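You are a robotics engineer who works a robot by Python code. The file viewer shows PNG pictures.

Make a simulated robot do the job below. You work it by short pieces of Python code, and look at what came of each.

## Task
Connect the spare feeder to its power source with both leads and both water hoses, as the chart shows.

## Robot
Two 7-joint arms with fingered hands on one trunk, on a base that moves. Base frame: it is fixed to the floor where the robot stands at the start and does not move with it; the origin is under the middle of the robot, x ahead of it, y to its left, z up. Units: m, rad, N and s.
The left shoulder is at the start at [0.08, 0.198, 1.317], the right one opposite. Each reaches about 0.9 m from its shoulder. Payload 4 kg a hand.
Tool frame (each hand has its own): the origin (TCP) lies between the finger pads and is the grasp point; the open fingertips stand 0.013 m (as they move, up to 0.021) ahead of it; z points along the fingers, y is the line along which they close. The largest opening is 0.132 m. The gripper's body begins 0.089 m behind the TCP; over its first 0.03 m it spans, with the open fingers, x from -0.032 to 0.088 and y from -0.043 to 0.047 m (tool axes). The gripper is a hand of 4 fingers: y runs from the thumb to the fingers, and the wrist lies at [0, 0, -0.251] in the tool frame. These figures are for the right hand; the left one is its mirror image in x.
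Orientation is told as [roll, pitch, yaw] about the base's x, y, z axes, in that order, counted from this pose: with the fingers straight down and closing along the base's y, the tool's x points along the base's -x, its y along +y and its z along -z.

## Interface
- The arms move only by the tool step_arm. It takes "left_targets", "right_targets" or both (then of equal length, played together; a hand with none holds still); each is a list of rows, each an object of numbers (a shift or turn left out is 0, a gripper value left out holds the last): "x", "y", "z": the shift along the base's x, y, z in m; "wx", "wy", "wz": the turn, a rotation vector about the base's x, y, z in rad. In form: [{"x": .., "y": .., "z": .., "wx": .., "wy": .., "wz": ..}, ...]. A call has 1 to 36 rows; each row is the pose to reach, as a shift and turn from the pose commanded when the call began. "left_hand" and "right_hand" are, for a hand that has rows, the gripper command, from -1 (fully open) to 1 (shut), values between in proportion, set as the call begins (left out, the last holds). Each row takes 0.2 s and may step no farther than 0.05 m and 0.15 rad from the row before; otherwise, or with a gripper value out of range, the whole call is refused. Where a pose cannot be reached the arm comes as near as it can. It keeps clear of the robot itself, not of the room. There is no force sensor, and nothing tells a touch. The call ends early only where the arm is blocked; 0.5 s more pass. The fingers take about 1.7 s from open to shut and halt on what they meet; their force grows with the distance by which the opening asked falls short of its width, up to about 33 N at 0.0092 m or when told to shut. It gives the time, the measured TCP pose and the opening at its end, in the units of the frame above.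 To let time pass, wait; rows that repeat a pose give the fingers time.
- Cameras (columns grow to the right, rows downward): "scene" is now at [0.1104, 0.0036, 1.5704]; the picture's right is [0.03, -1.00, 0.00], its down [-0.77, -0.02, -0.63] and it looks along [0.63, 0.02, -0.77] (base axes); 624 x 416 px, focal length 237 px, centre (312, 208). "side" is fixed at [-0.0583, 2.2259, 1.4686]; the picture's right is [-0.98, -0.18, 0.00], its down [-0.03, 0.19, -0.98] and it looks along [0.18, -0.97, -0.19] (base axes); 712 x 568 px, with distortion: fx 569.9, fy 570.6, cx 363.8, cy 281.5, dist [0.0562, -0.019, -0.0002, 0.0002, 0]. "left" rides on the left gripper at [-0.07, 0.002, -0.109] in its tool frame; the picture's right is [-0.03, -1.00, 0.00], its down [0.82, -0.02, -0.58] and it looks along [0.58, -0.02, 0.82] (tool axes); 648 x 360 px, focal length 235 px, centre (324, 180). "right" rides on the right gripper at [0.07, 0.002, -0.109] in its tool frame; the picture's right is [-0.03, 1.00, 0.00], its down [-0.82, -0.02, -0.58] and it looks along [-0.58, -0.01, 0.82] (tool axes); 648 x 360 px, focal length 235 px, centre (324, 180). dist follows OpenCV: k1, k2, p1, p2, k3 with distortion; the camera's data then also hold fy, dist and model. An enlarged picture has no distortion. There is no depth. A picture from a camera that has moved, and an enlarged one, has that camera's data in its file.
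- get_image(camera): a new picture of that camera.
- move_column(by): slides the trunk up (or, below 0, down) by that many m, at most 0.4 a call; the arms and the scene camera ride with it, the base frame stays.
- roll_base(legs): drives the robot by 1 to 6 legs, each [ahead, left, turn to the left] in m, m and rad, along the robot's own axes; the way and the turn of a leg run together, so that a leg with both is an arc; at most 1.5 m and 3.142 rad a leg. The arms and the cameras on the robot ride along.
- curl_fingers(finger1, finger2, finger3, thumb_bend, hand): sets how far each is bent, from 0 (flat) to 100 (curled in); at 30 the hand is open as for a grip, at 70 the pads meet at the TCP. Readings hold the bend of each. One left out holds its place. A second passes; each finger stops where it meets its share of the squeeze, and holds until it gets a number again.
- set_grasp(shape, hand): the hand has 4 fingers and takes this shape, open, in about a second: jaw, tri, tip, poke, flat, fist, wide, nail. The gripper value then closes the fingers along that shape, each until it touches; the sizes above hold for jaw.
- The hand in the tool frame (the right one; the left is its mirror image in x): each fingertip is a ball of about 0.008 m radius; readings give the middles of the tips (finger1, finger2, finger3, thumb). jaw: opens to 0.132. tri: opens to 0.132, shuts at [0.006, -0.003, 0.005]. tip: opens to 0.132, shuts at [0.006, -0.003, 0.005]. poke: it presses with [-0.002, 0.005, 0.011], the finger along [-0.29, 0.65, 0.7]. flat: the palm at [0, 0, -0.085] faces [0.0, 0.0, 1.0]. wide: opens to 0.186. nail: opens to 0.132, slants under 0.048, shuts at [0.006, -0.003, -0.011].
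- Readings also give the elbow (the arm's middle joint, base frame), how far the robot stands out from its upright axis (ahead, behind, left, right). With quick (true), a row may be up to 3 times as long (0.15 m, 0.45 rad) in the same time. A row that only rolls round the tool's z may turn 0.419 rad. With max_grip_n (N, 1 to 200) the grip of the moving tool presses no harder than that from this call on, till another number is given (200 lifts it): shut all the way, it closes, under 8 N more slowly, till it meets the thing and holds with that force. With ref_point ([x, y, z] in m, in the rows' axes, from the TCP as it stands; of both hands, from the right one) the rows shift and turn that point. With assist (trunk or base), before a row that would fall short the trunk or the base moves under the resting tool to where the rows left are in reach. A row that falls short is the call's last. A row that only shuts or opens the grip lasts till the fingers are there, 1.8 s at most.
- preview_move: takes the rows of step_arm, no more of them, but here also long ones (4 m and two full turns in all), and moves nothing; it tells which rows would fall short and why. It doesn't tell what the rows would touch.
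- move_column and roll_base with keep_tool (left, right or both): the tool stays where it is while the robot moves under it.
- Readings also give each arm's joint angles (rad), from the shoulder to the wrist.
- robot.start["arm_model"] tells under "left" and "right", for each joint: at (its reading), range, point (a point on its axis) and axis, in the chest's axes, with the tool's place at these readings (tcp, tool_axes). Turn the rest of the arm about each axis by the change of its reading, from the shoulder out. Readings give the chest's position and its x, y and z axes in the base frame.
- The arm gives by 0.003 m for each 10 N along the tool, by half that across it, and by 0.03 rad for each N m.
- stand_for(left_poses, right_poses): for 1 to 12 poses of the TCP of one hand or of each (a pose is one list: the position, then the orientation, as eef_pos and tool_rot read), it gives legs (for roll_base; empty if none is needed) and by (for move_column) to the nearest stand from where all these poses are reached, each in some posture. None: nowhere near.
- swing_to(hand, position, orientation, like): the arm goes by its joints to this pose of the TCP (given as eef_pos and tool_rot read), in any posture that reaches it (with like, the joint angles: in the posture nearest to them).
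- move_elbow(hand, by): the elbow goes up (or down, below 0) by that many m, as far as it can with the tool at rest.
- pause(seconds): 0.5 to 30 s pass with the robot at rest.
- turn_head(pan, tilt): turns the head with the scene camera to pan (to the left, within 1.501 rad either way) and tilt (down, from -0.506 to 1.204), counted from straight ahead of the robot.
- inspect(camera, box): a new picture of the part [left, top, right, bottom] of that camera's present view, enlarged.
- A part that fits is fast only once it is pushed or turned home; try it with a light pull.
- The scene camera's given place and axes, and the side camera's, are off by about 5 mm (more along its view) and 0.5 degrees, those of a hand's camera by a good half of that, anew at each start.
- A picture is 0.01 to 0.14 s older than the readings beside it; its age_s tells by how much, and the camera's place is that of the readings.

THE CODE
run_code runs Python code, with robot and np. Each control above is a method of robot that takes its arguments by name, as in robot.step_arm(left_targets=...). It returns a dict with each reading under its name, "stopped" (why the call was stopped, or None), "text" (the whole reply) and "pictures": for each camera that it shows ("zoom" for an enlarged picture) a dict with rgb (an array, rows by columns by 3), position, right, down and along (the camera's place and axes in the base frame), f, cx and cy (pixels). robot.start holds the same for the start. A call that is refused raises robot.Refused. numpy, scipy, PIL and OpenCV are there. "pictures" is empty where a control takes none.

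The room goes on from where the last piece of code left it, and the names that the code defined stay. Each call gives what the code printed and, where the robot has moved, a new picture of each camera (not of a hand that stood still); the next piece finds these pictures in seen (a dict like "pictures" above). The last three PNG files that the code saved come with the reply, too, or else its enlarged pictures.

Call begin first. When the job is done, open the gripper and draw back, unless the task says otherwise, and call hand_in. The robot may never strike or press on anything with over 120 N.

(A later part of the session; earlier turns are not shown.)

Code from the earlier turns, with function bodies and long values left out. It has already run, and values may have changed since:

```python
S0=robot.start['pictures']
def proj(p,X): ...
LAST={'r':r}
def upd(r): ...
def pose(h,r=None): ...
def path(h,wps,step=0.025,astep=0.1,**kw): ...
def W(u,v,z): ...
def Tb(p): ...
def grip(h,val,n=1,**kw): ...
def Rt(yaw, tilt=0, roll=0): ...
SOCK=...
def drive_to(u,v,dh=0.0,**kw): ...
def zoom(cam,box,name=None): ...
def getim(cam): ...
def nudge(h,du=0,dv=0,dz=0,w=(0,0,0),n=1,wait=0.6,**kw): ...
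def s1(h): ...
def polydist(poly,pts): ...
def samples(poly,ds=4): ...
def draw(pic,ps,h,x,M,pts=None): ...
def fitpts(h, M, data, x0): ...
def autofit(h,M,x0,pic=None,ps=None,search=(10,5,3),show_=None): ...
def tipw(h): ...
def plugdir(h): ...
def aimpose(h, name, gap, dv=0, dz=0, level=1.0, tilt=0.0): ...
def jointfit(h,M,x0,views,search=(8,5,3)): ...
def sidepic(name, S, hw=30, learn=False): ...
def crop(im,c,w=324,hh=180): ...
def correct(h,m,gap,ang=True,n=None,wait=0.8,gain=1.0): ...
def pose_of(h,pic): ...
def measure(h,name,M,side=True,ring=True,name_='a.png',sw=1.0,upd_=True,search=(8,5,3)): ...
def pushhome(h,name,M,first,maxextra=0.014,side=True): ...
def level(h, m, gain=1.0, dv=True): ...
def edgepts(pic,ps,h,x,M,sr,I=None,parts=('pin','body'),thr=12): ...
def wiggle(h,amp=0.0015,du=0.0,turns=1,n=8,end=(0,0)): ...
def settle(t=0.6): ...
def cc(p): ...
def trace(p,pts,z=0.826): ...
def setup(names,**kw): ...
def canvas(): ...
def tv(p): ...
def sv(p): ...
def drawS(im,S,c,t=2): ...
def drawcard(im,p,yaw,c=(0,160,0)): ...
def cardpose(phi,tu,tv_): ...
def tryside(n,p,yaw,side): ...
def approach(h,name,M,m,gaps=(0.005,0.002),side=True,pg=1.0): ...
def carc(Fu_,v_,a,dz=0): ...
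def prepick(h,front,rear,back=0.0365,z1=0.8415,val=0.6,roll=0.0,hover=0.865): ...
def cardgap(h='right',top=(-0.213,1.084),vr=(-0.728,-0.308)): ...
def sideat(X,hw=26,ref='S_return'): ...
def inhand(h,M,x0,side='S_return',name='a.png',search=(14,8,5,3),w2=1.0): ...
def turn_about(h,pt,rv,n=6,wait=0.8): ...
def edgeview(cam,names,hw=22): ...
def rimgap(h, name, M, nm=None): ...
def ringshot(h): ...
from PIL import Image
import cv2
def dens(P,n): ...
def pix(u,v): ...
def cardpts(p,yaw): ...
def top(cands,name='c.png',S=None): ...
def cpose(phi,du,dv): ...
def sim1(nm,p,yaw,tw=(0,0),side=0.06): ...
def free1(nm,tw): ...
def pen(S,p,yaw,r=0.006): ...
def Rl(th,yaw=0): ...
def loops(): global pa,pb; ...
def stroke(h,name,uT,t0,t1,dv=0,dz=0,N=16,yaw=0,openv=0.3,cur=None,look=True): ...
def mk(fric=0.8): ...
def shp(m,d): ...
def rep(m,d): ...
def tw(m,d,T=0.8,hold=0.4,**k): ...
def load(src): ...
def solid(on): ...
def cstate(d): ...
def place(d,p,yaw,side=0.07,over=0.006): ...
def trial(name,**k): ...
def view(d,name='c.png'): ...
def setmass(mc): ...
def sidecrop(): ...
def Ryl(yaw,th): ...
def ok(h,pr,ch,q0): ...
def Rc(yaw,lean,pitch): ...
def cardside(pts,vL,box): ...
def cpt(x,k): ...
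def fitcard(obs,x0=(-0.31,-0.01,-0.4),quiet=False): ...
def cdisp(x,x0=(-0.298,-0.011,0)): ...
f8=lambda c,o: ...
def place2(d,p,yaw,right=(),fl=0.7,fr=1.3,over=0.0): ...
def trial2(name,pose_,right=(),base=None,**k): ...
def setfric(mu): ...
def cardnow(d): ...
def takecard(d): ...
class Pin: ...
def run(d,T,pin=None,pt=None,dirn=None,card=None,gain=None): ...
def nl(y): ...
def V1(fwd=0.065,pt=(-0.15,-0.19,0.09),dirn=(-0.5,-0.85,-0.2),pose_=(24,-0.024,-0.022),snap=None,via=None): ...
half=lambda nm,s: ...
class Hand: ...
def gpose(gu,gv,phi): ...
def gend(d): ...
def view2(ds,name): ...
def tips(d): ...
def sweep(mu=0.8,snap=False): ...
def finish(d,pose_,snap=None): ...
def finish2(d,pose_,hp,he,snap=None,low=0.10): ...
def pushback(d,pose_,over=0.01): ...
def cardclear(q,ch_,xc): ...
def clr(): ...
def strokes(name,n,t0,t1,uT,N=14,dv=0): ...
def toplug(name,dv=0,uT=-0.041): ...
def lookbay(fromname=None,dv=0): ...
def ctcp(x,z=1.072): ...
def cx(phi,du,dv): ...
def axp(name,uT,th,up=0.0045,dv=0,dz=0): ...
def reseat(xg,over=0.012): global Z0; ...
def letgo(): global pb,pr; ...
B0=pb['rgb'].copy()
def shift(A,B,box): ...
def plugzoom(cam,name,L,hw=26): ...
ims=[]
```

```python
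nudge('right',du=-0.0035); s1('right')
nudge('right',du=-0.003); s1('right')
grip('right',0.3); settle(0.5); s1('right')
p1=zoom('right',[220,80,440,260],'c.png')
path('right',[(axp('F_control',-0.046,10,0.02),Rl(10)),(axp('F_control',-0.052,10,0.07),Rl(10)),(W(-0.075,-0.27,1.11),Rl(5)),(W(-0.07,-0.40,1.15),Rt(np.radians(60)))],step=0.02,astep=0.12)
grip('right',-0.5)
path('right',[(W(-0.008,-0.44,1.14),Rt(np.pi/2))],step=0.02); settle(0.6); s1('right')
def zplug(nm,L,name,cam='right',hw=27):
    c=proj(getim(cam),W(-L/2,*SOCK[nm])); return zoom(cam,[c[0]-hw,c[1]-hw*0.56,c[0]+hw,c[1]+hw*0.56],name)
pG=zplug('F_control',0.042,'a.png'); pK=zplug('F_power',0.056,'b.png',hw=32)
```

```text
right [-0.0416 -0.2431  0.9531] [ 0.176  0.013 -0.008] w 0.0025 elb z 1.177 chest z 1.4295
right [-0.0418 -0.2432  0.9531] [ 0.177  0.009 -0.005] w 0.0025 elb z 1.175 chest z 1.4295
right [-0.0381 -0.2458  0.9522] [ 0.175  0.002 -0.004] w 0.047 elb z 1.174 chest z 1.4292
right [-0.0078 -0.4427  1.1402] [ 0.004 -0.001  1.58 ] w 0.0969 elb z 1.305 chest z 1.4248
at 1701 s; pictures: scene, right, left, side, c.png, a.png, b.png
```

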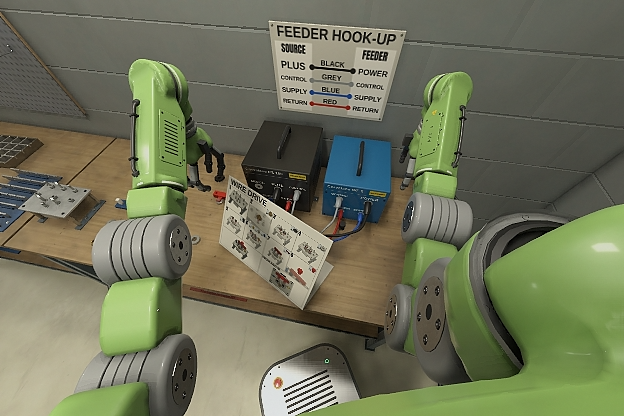

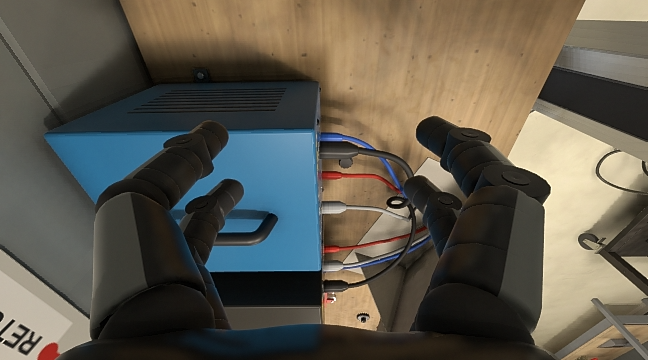

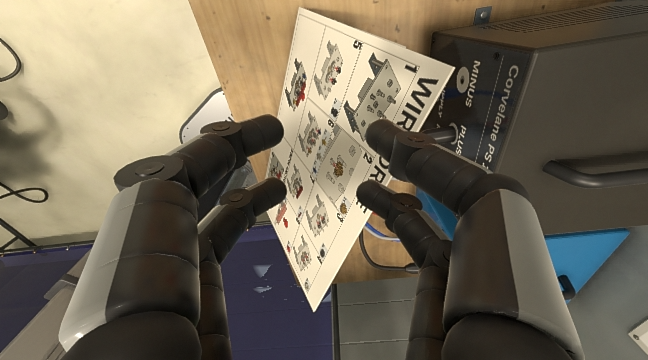

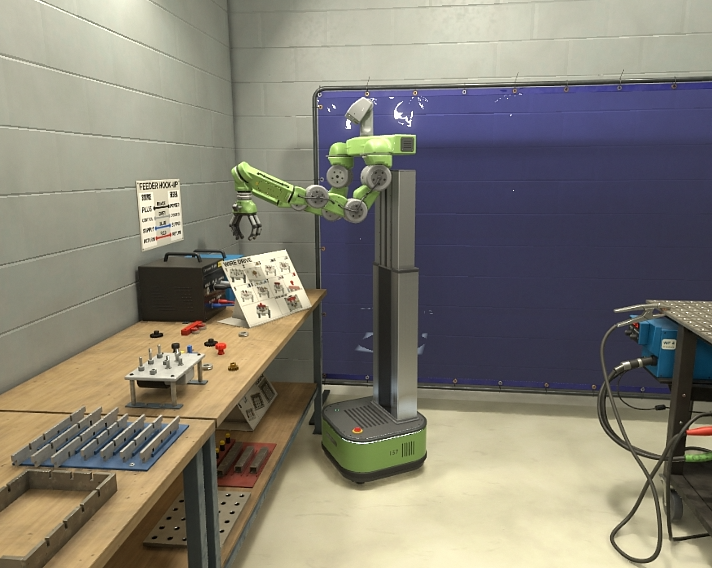

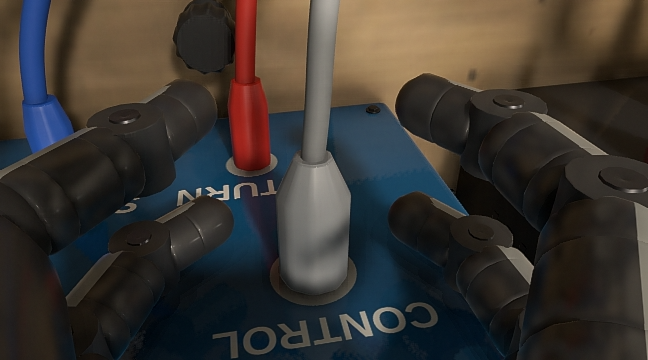

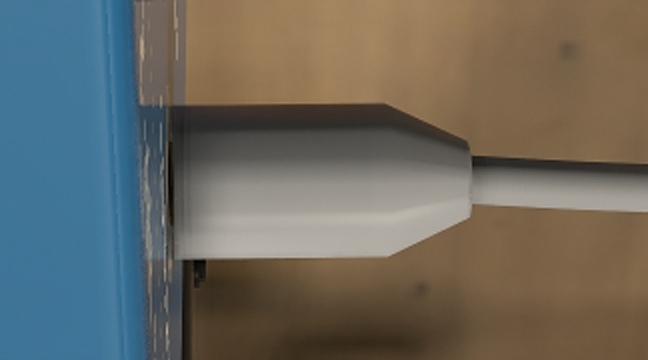

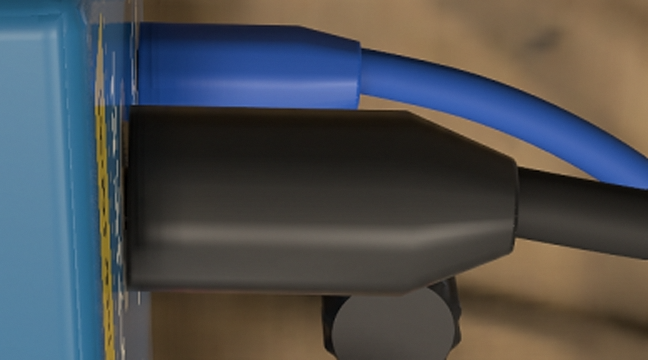

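```python
nudge('right',du=0.005); s1('right'); print(Tb(getim('right')['position']))
def tile(names,cam='right',hw=20,name='c.png'):
    p=getim(cam); T_=[]
    for nm in names:
        c=proj(p,W(-0.012,*SOCK[nm])); z=robot.inspect(camera=cam,box=[int(c[0]-hw),int(c[1]-hw*0.56),int(c[0]+hw),int(c[1]+hw*0.56)])['pictures']['zoom']['rgb']
        z=np.clip(255*(z/255.)**0.7,0,255).astype(np.uint8).copy(); cv2.putText(z,nm,(420,30),0,0.8,(255,255,0),2); T_.append(z)
    while len(T_)%2: T_.append(T_[-1]*0)
    Image.fromarray(np.vstack([np.hstack(T_[i:i+2]) for i in range(0,len(T_),2)])).save(name)
tile(['F_control','F_power','F_return','F_supply','S_control','S_plus'])
```

```text
right [-0.0044 -0.4425  1.1405] [0.004 0.001 1.577] w 0.0969 elb z 1.309 chest z 1.4248
[-0.005  -0.513   1.2479]
at 1703 s; pictures: scene, right, side, c.png
```

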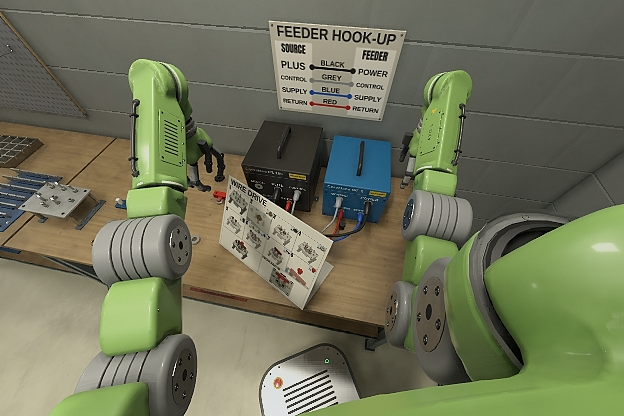

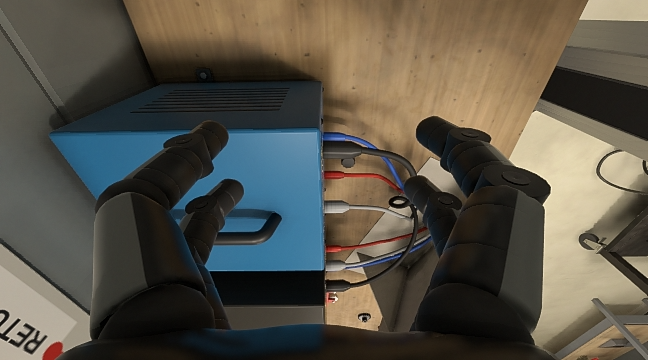

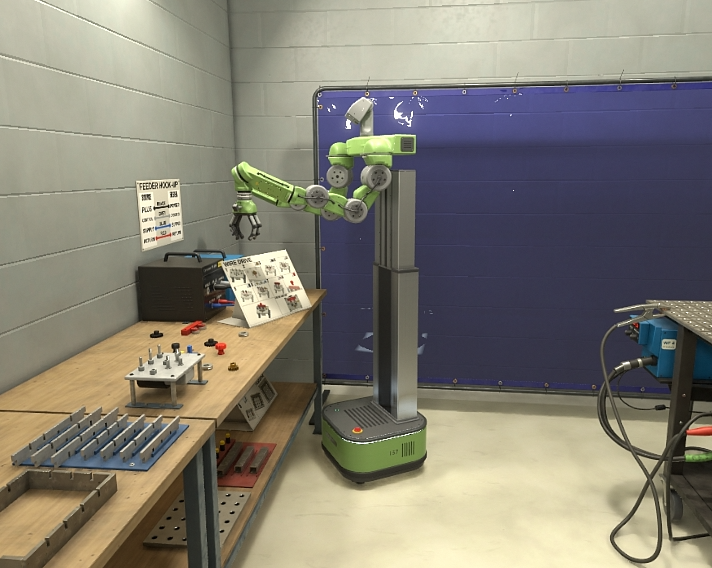

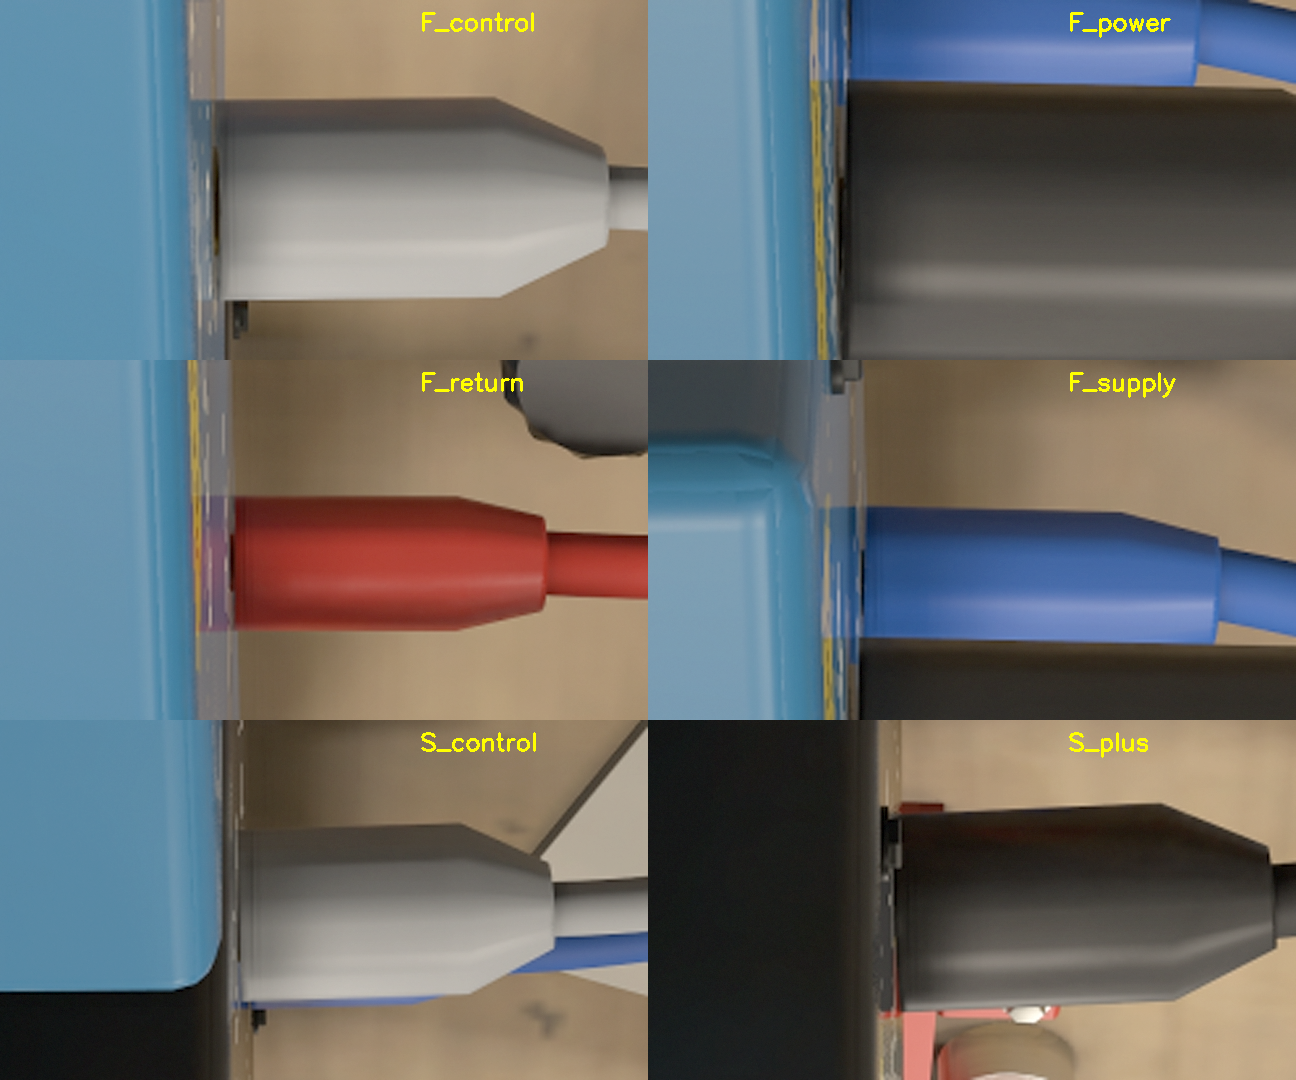

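```python
path('right',[(W(-0.02,-0.42,1.16),Rt(np.pi/2)),(W(-0.02,-0.25,1.16),Rt(np.pi/2)),(W(-0.005,-0.24,1.16),Rt(np.pi/2))],step=0.02); settle(0.6); s1('right'); print(Tb(getim('right')['position']))
tile(['S_return','S_supply','S_control','S_plus'])
```

```text
right [-0.0054 -0.2402  1.1603] [0.002 0.001 1.568] w 0.0969 elb z 1.320 chest z 1.4283
[-0.0064 -0.3126  1.2664]
at 1707 s; pictures: scene, right, side, c.png
```

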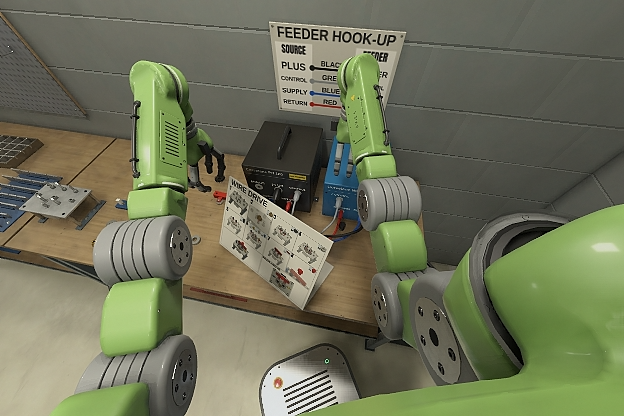

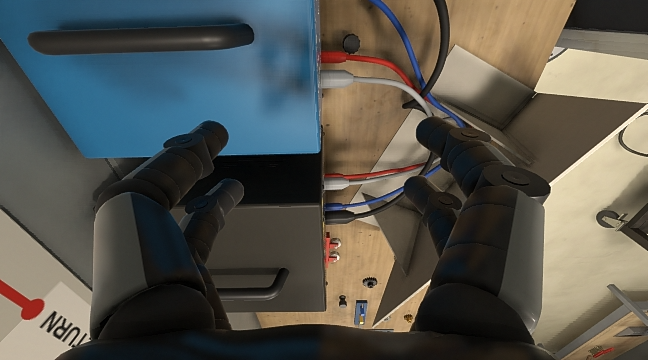

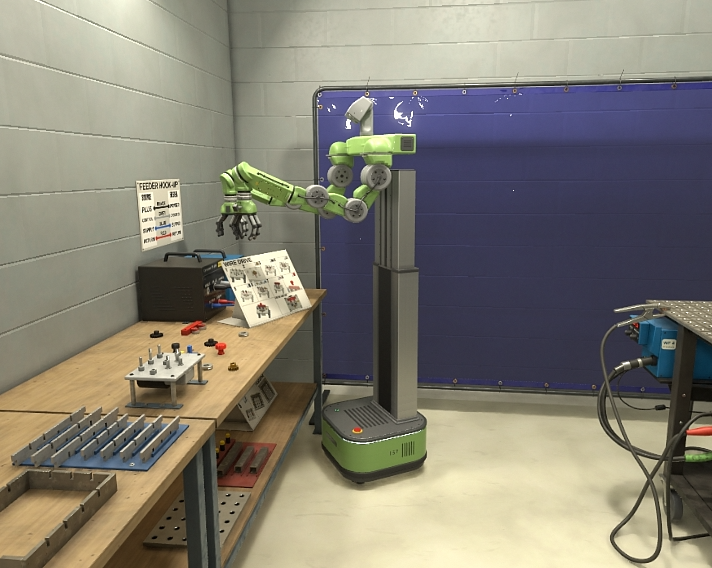

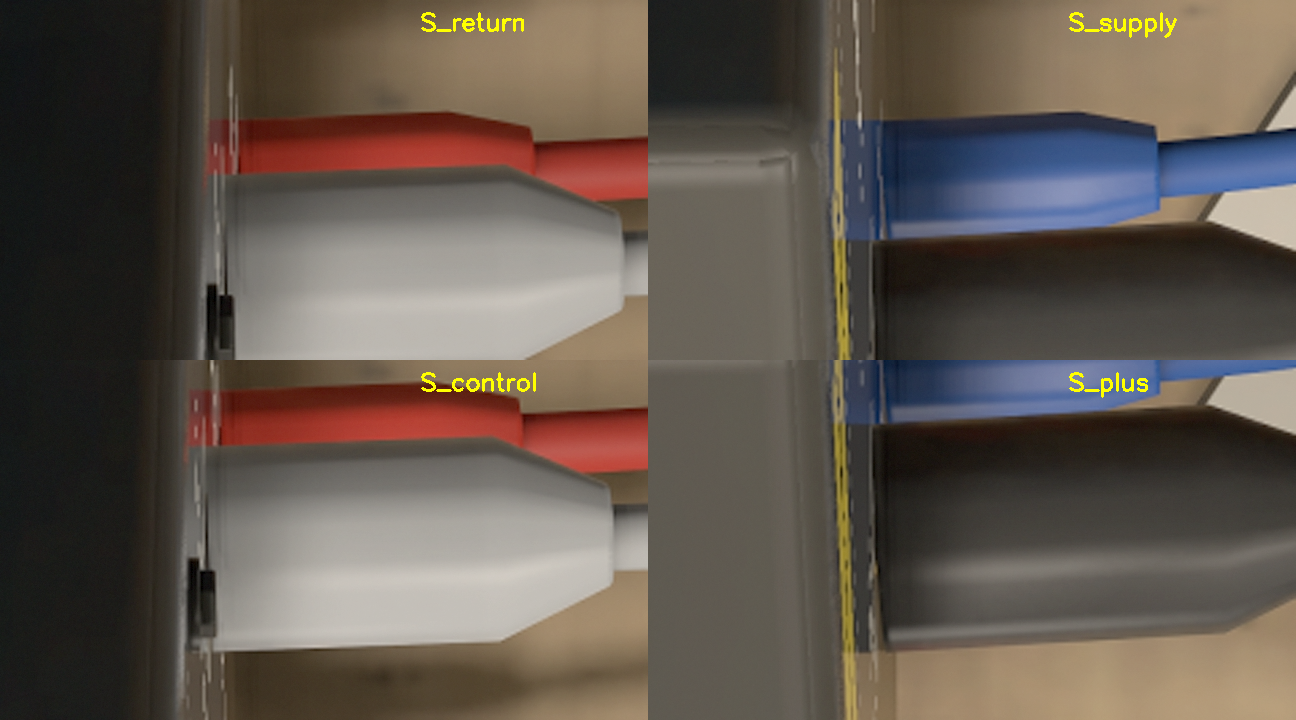

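```python
path('right',[(W(-0.07,-0.30,1.16),Rt(np.radians(60)))],step=0.02); grip('right',0.3)
path('right',[(W(-0.075,-0.37,1.10),Rl(10)),(axp('F_power',-0.05,10,0.07,dv=0.002),Rl(10)),(axp('F_power',-0.044,10,0.03,dv=0.002),Rl(10))],step=0.02,astep=0.12); settle(0.4)
path('right',[(axp('F_power',-0.044,10,0.004,dv=0.002),Rl(10))],step=0.008); settle(0.6); s1('right'); clr()
p1=zoom('right',[220,80,440,260],'b.png')
```

```text
right [-0.0431 -0.3542  0.9527] [ 0.174 -0.    -0.001] w 0.0469 elb z 1.181 chest z 1.4323
   card clearance [0.173 0.173 0.259 0.25 ]
at 1717 s; pictures: scene, right, side, b.png
```

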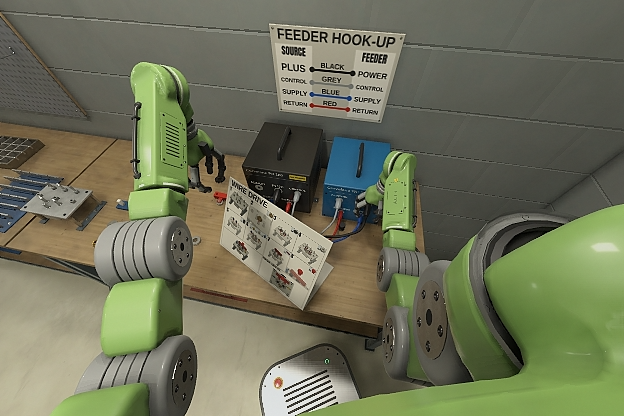

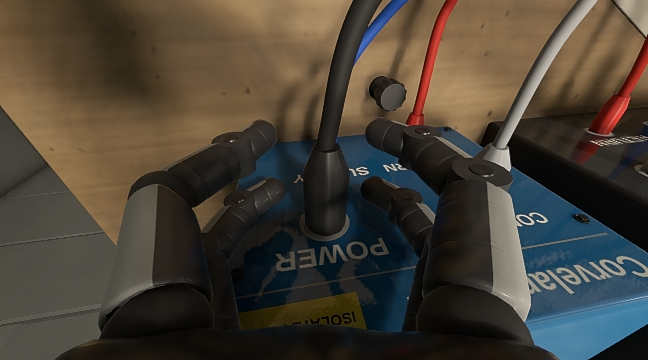

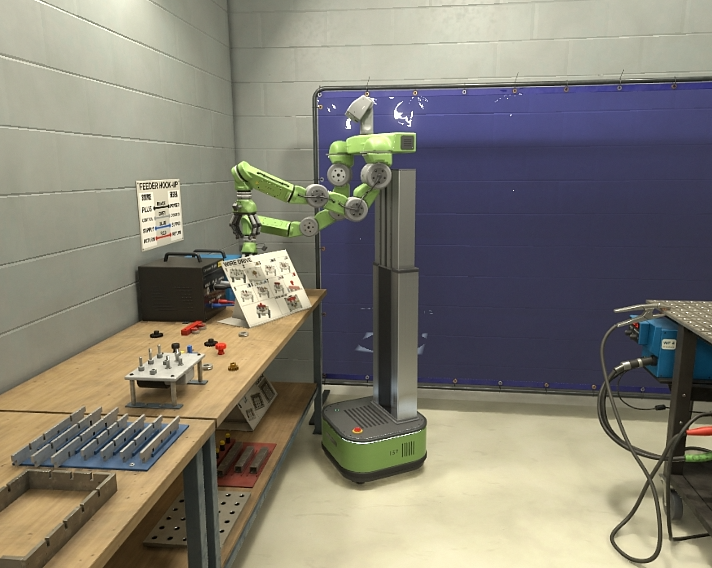

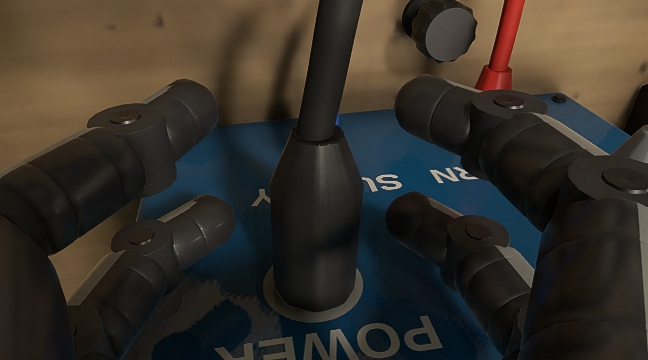

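```python
grip('right',1.0,max_grip_n=20); s1('right')
shot=lambda:robot.inspect(camera='right',box=[270,170,380,260])['pictures']['zoom']['rgb']
ims=[shot()]
for du in (0.003,0.003,-0.006,-0.0015,0.0045,0.003,-0.004):
    nudge('right',du=du); print(du,end=' '); s1('right'); ims.append(shot())
grip('right',0.3); settle(0.5); s1('right')
Image.fromarray(np.vstack([np.hstack([np.clip(255*(a[:,150:500]/255.)**0.7,0,255).astype(np.uint8) for a in ims[k:k+4]]) for k in (0,4)])).save('c.png')
```

```text
right [-0.0428 -0.3556  0.9533] [ 0.174 -0.    -0.001] w 0.005 elb z 1.183 chest z 1.4322
0.003 right [-0.0443 -0.3552  0.9517] [ 0.173  0.002 -0.006] w 0.0065 elb z 1.181 chest z 1.4328
0.003 right [-0.0441 -0.355   0.9516] [ 0.173  0.006 -0.006] w 0.0065 elb z 1.183 chest z 1.4326
-0.006 right [-0.0445 -0.3552  0.9518] [ 0.173  0.001 -0.005] w 0.0058 elb z 1.184 chest z 1.4336
-0.0015 right [-0.0446 -0.3552  0.9519] [ 0.173  0.001 -0.005] w 0.0058 elb z 1.183 chest z 1.4333
0.0045 right [-0.0443 -0.3552  0.9517] [ 0.173  0.004 -0.005] w 0.0058 elb z 1.183 chest z 1.4326
0.003 right [-0.0441 -0.3553  0.9515] [ 0.175  0.006 -0.005] w 0.0058 elb z 1.181 chest z 1.432
-0.004 right [-0.0444 -0.3552  0.9516] [ 0.175  0.001 -0.005] w 0.0058 elb z 1.184 chest z 1.4335
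right [-0.0408 -0.3577  0.9542] [ 0.175 -0.003  0.   ] w 0.0475 elb z 1.179 chest z 1.433
at 1729 s; pictures: scene, side, c.png
```

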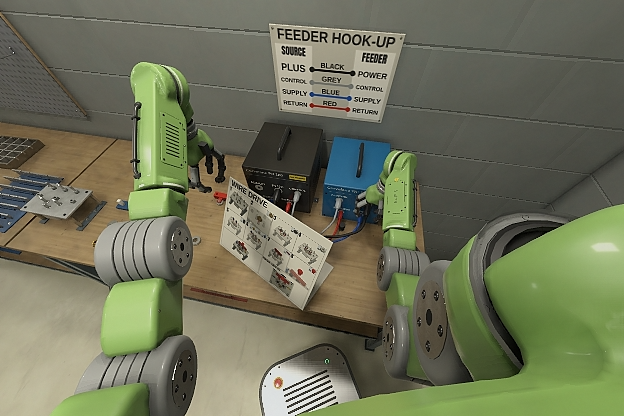

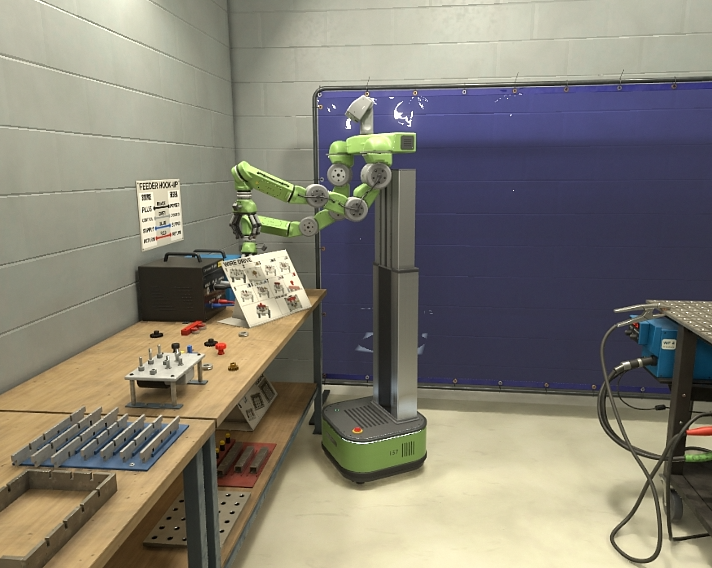

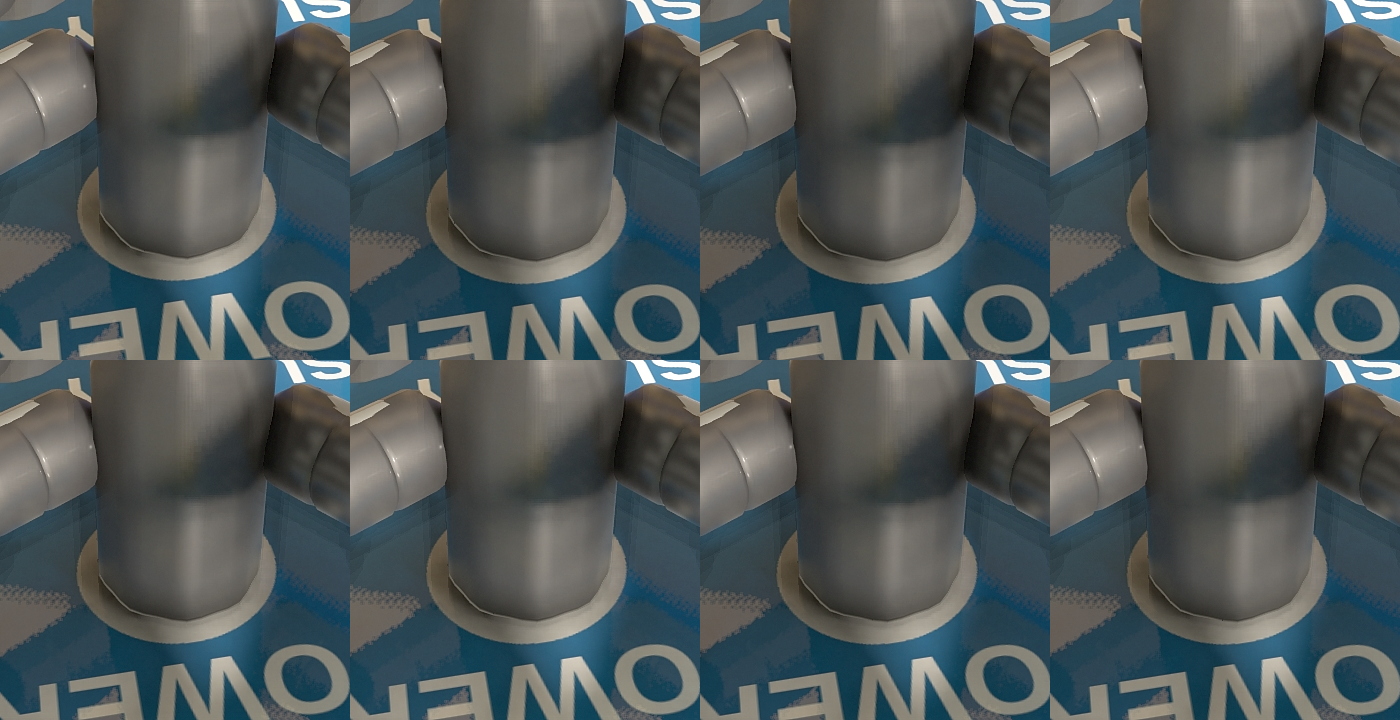

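```python
path('right',[(axp('F_power',-0.046,10,0.02,dv=0.001),Rl(10)),(axp('F_power',-0.052,10,0.07,dv=0.001),Rl(10)),(W(-0.075,-0.38,1.11),Rl(5)),(W(-0.07,-0.41,1.15),Rt(np.radians(60)))],step=0.02,astep=0.12)
grip('right',-0.5)
path('right',[(W(-0.004,-0.44,1.14),Rt(np.pi/2))],step=0.02); settle(0.6); s1('right')
tile(['F_control','F_power','F_return','F_supply'])
pb=zoom('side',[200,210,360,340],'b.png'); print('card shift px',shift(B0,pb['rgb'],(180,250,400,430)))
```

```text
right [-0.0066 -0.4437  1.1426] [0.003 0.    1.572] w 0.0962 elb z 1.314 chest z 1.4291
card shift px [ 0.53 -0.06]
at 1738 s; pictures: scene, right, side, c.png, b.png
```

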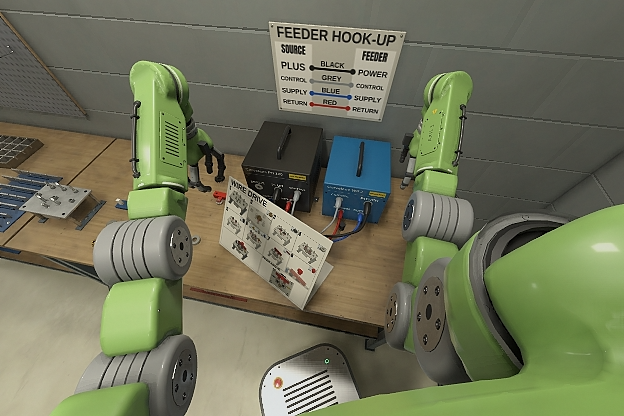

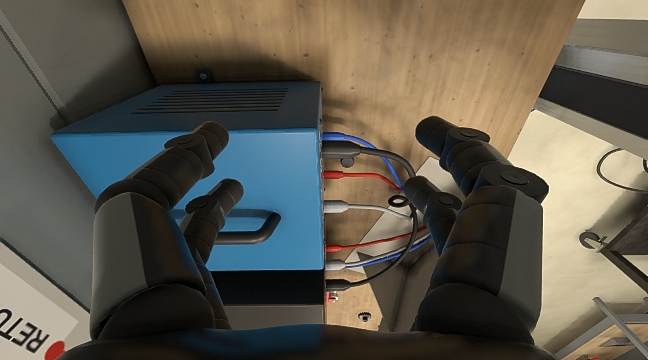

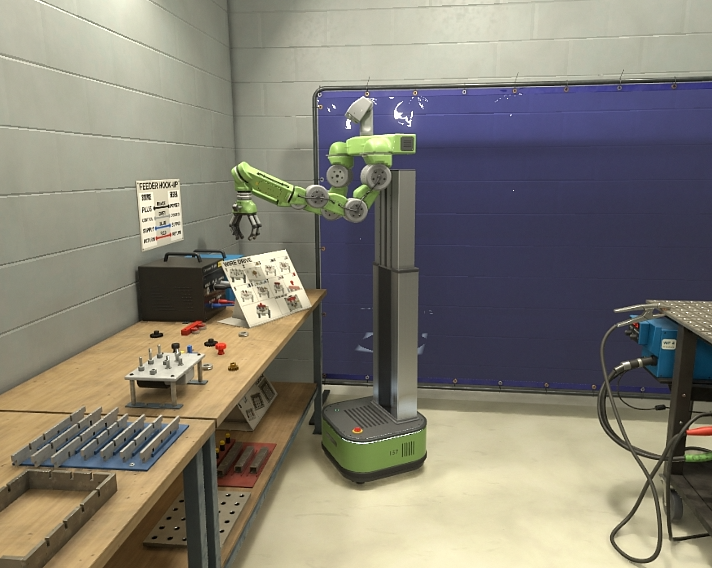

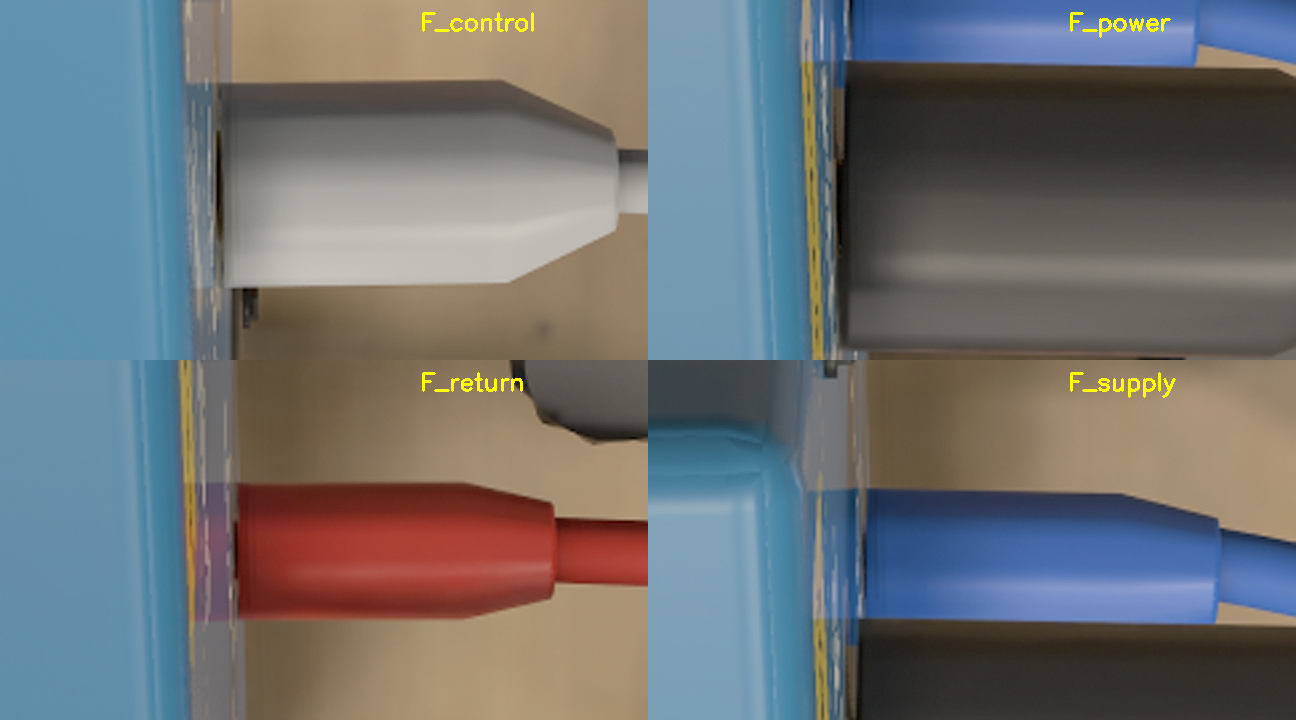

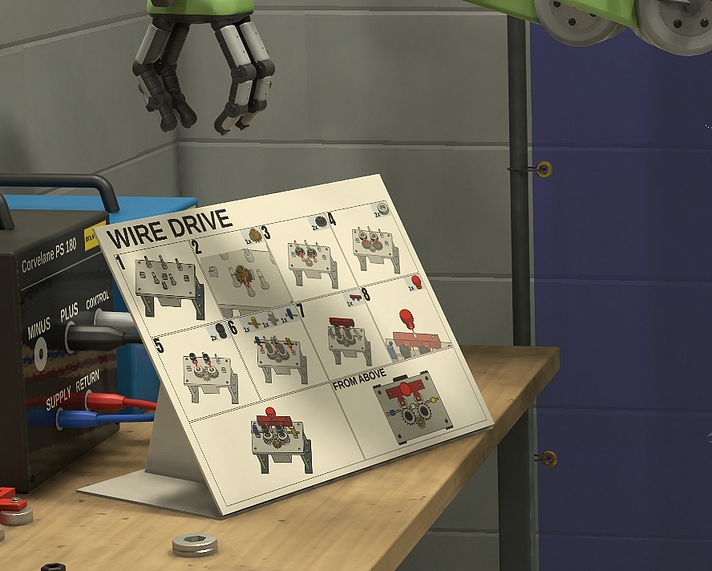

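```python
path('right',[(W(-0.06,-0.45,1.17),Rt(np.radians(60)))],step=0.02)
grip('right',-1.0); grip('left',-1.0)
drive_to(-1.08,-0.28,0.55); s1('left'); s1('right')
upd(robot.turn_head(pan=-0.3,tilt=0.7)); upd(robot.pause(seconds=10))
pb=zoom('side',[200,210,360,340],'b.png'); print('card shift px',shift(B0,pb['rgb'],(180,250,400,430)))
A=S0['side']['rgb']; Bn=getim('side')['rgb']
Image.fromarray(np.dstack([A.mean(2),Bn.mean(2),Bn.mean(2)]).astype(np.uint8)[170:568,0:400]).resize((1200,1194),Image.BICUBIC).save('c.png')
ps=getim('scene'); c=proj(ps,W(-0.05,-0.15,1.02)); zoom('scene',[c[0]-105,c[1]-85,c[0]+105,c[1]+85],'a.png')
```

```text
base [-1.0712 -0.2656  0.54  ]
left [-0.5772  0.1243  1.1894] [-0.    -0.002 -1.76 ] w 0.1306 elb z 1.350 chest z 1.4287
right [-0.4494 -0.444   1.1687] [-0.002  0.004  1.039] w 0.1321 elb z 1.314 chest z 1.4287
card shift px [ 0.53 -0.05]
at 1758 s; pictures: scene, right, left, side, b.png, c.png, a.png
```

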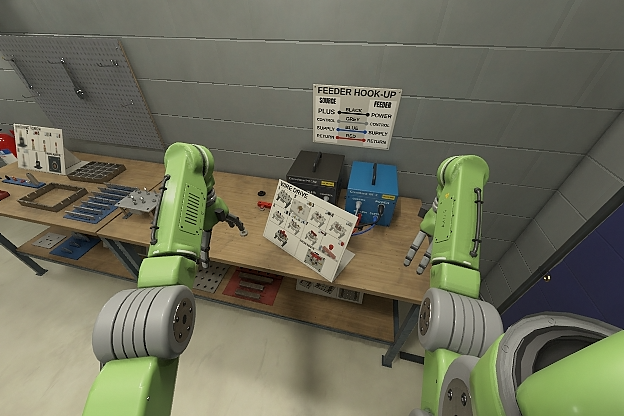

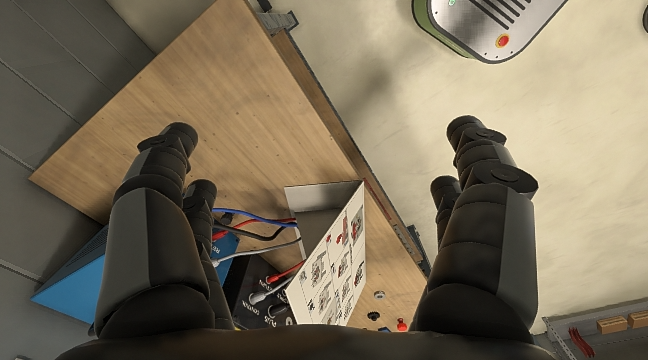

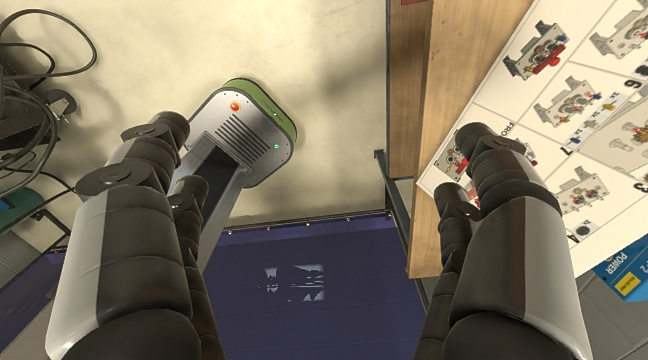

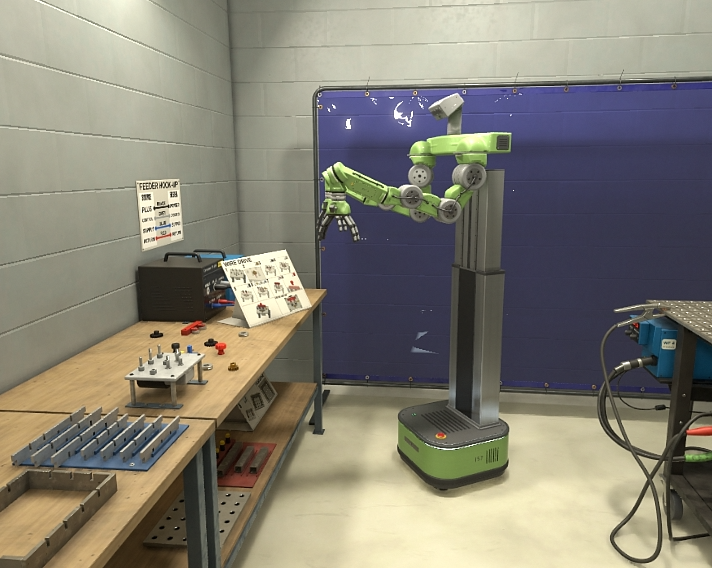

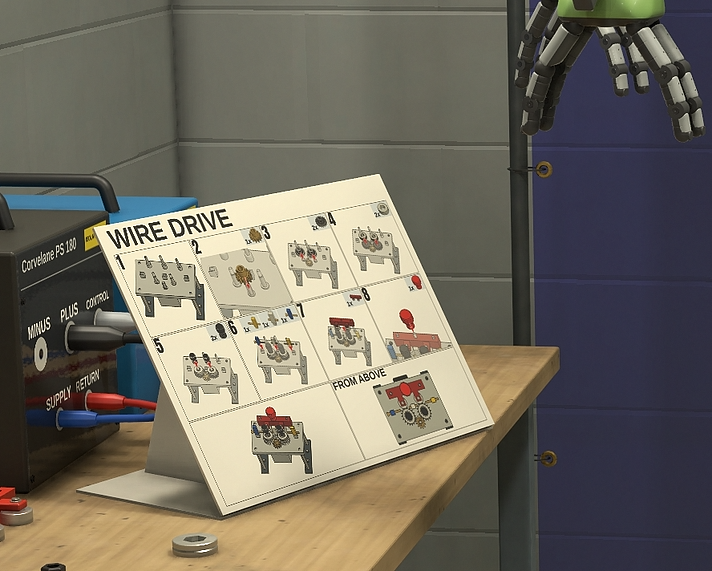

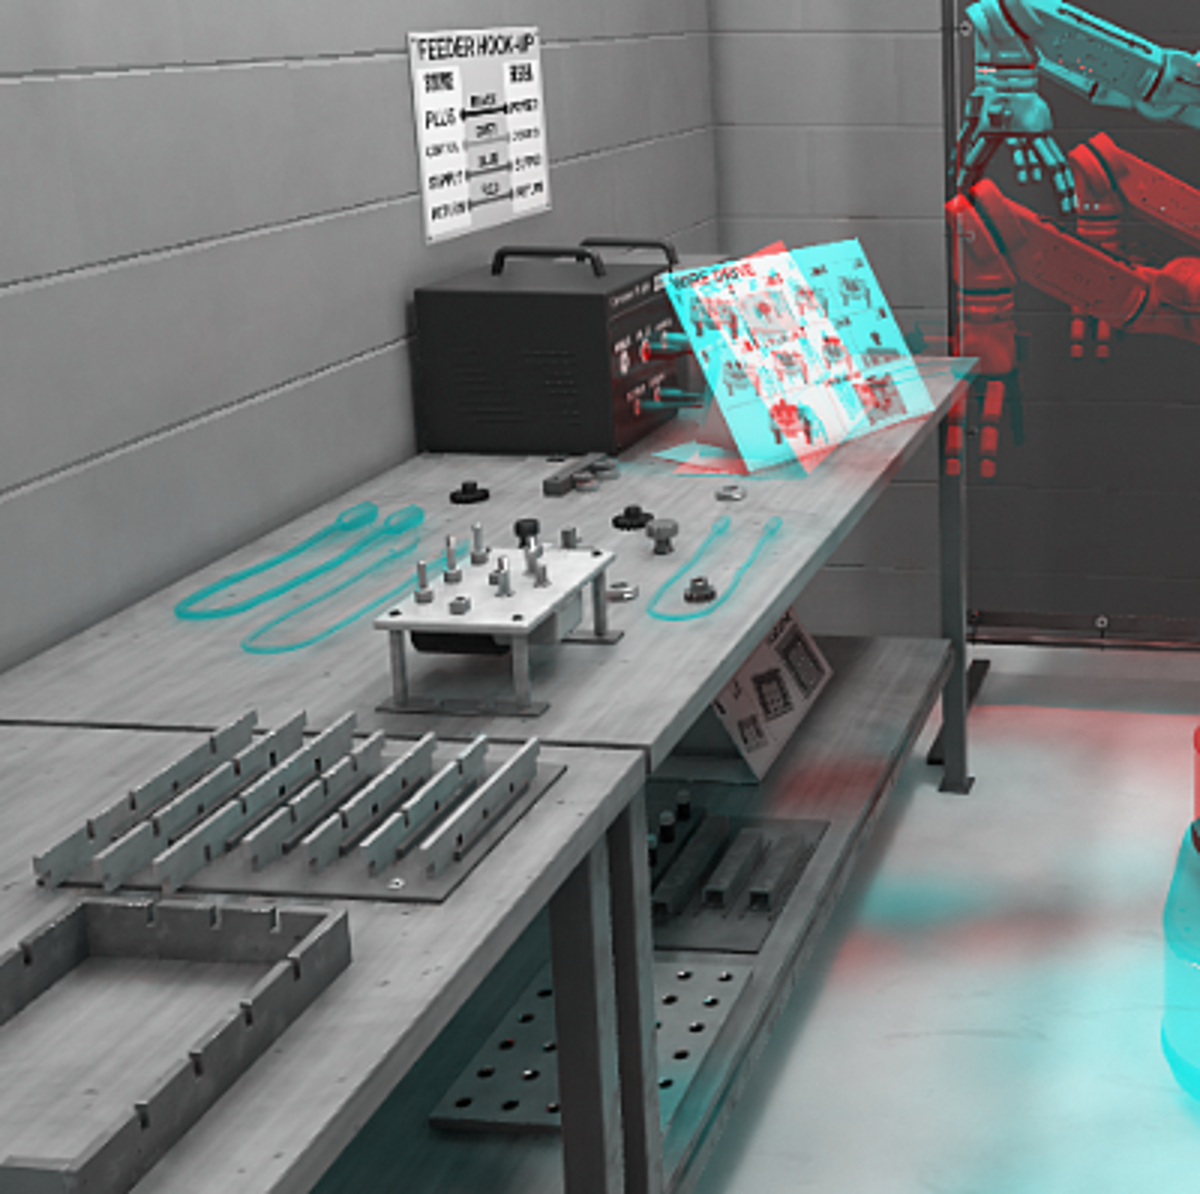

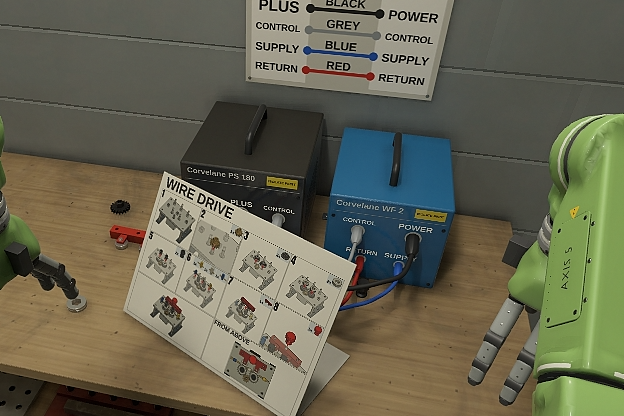

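Request:
hand_in()

```text
Handed in.
```

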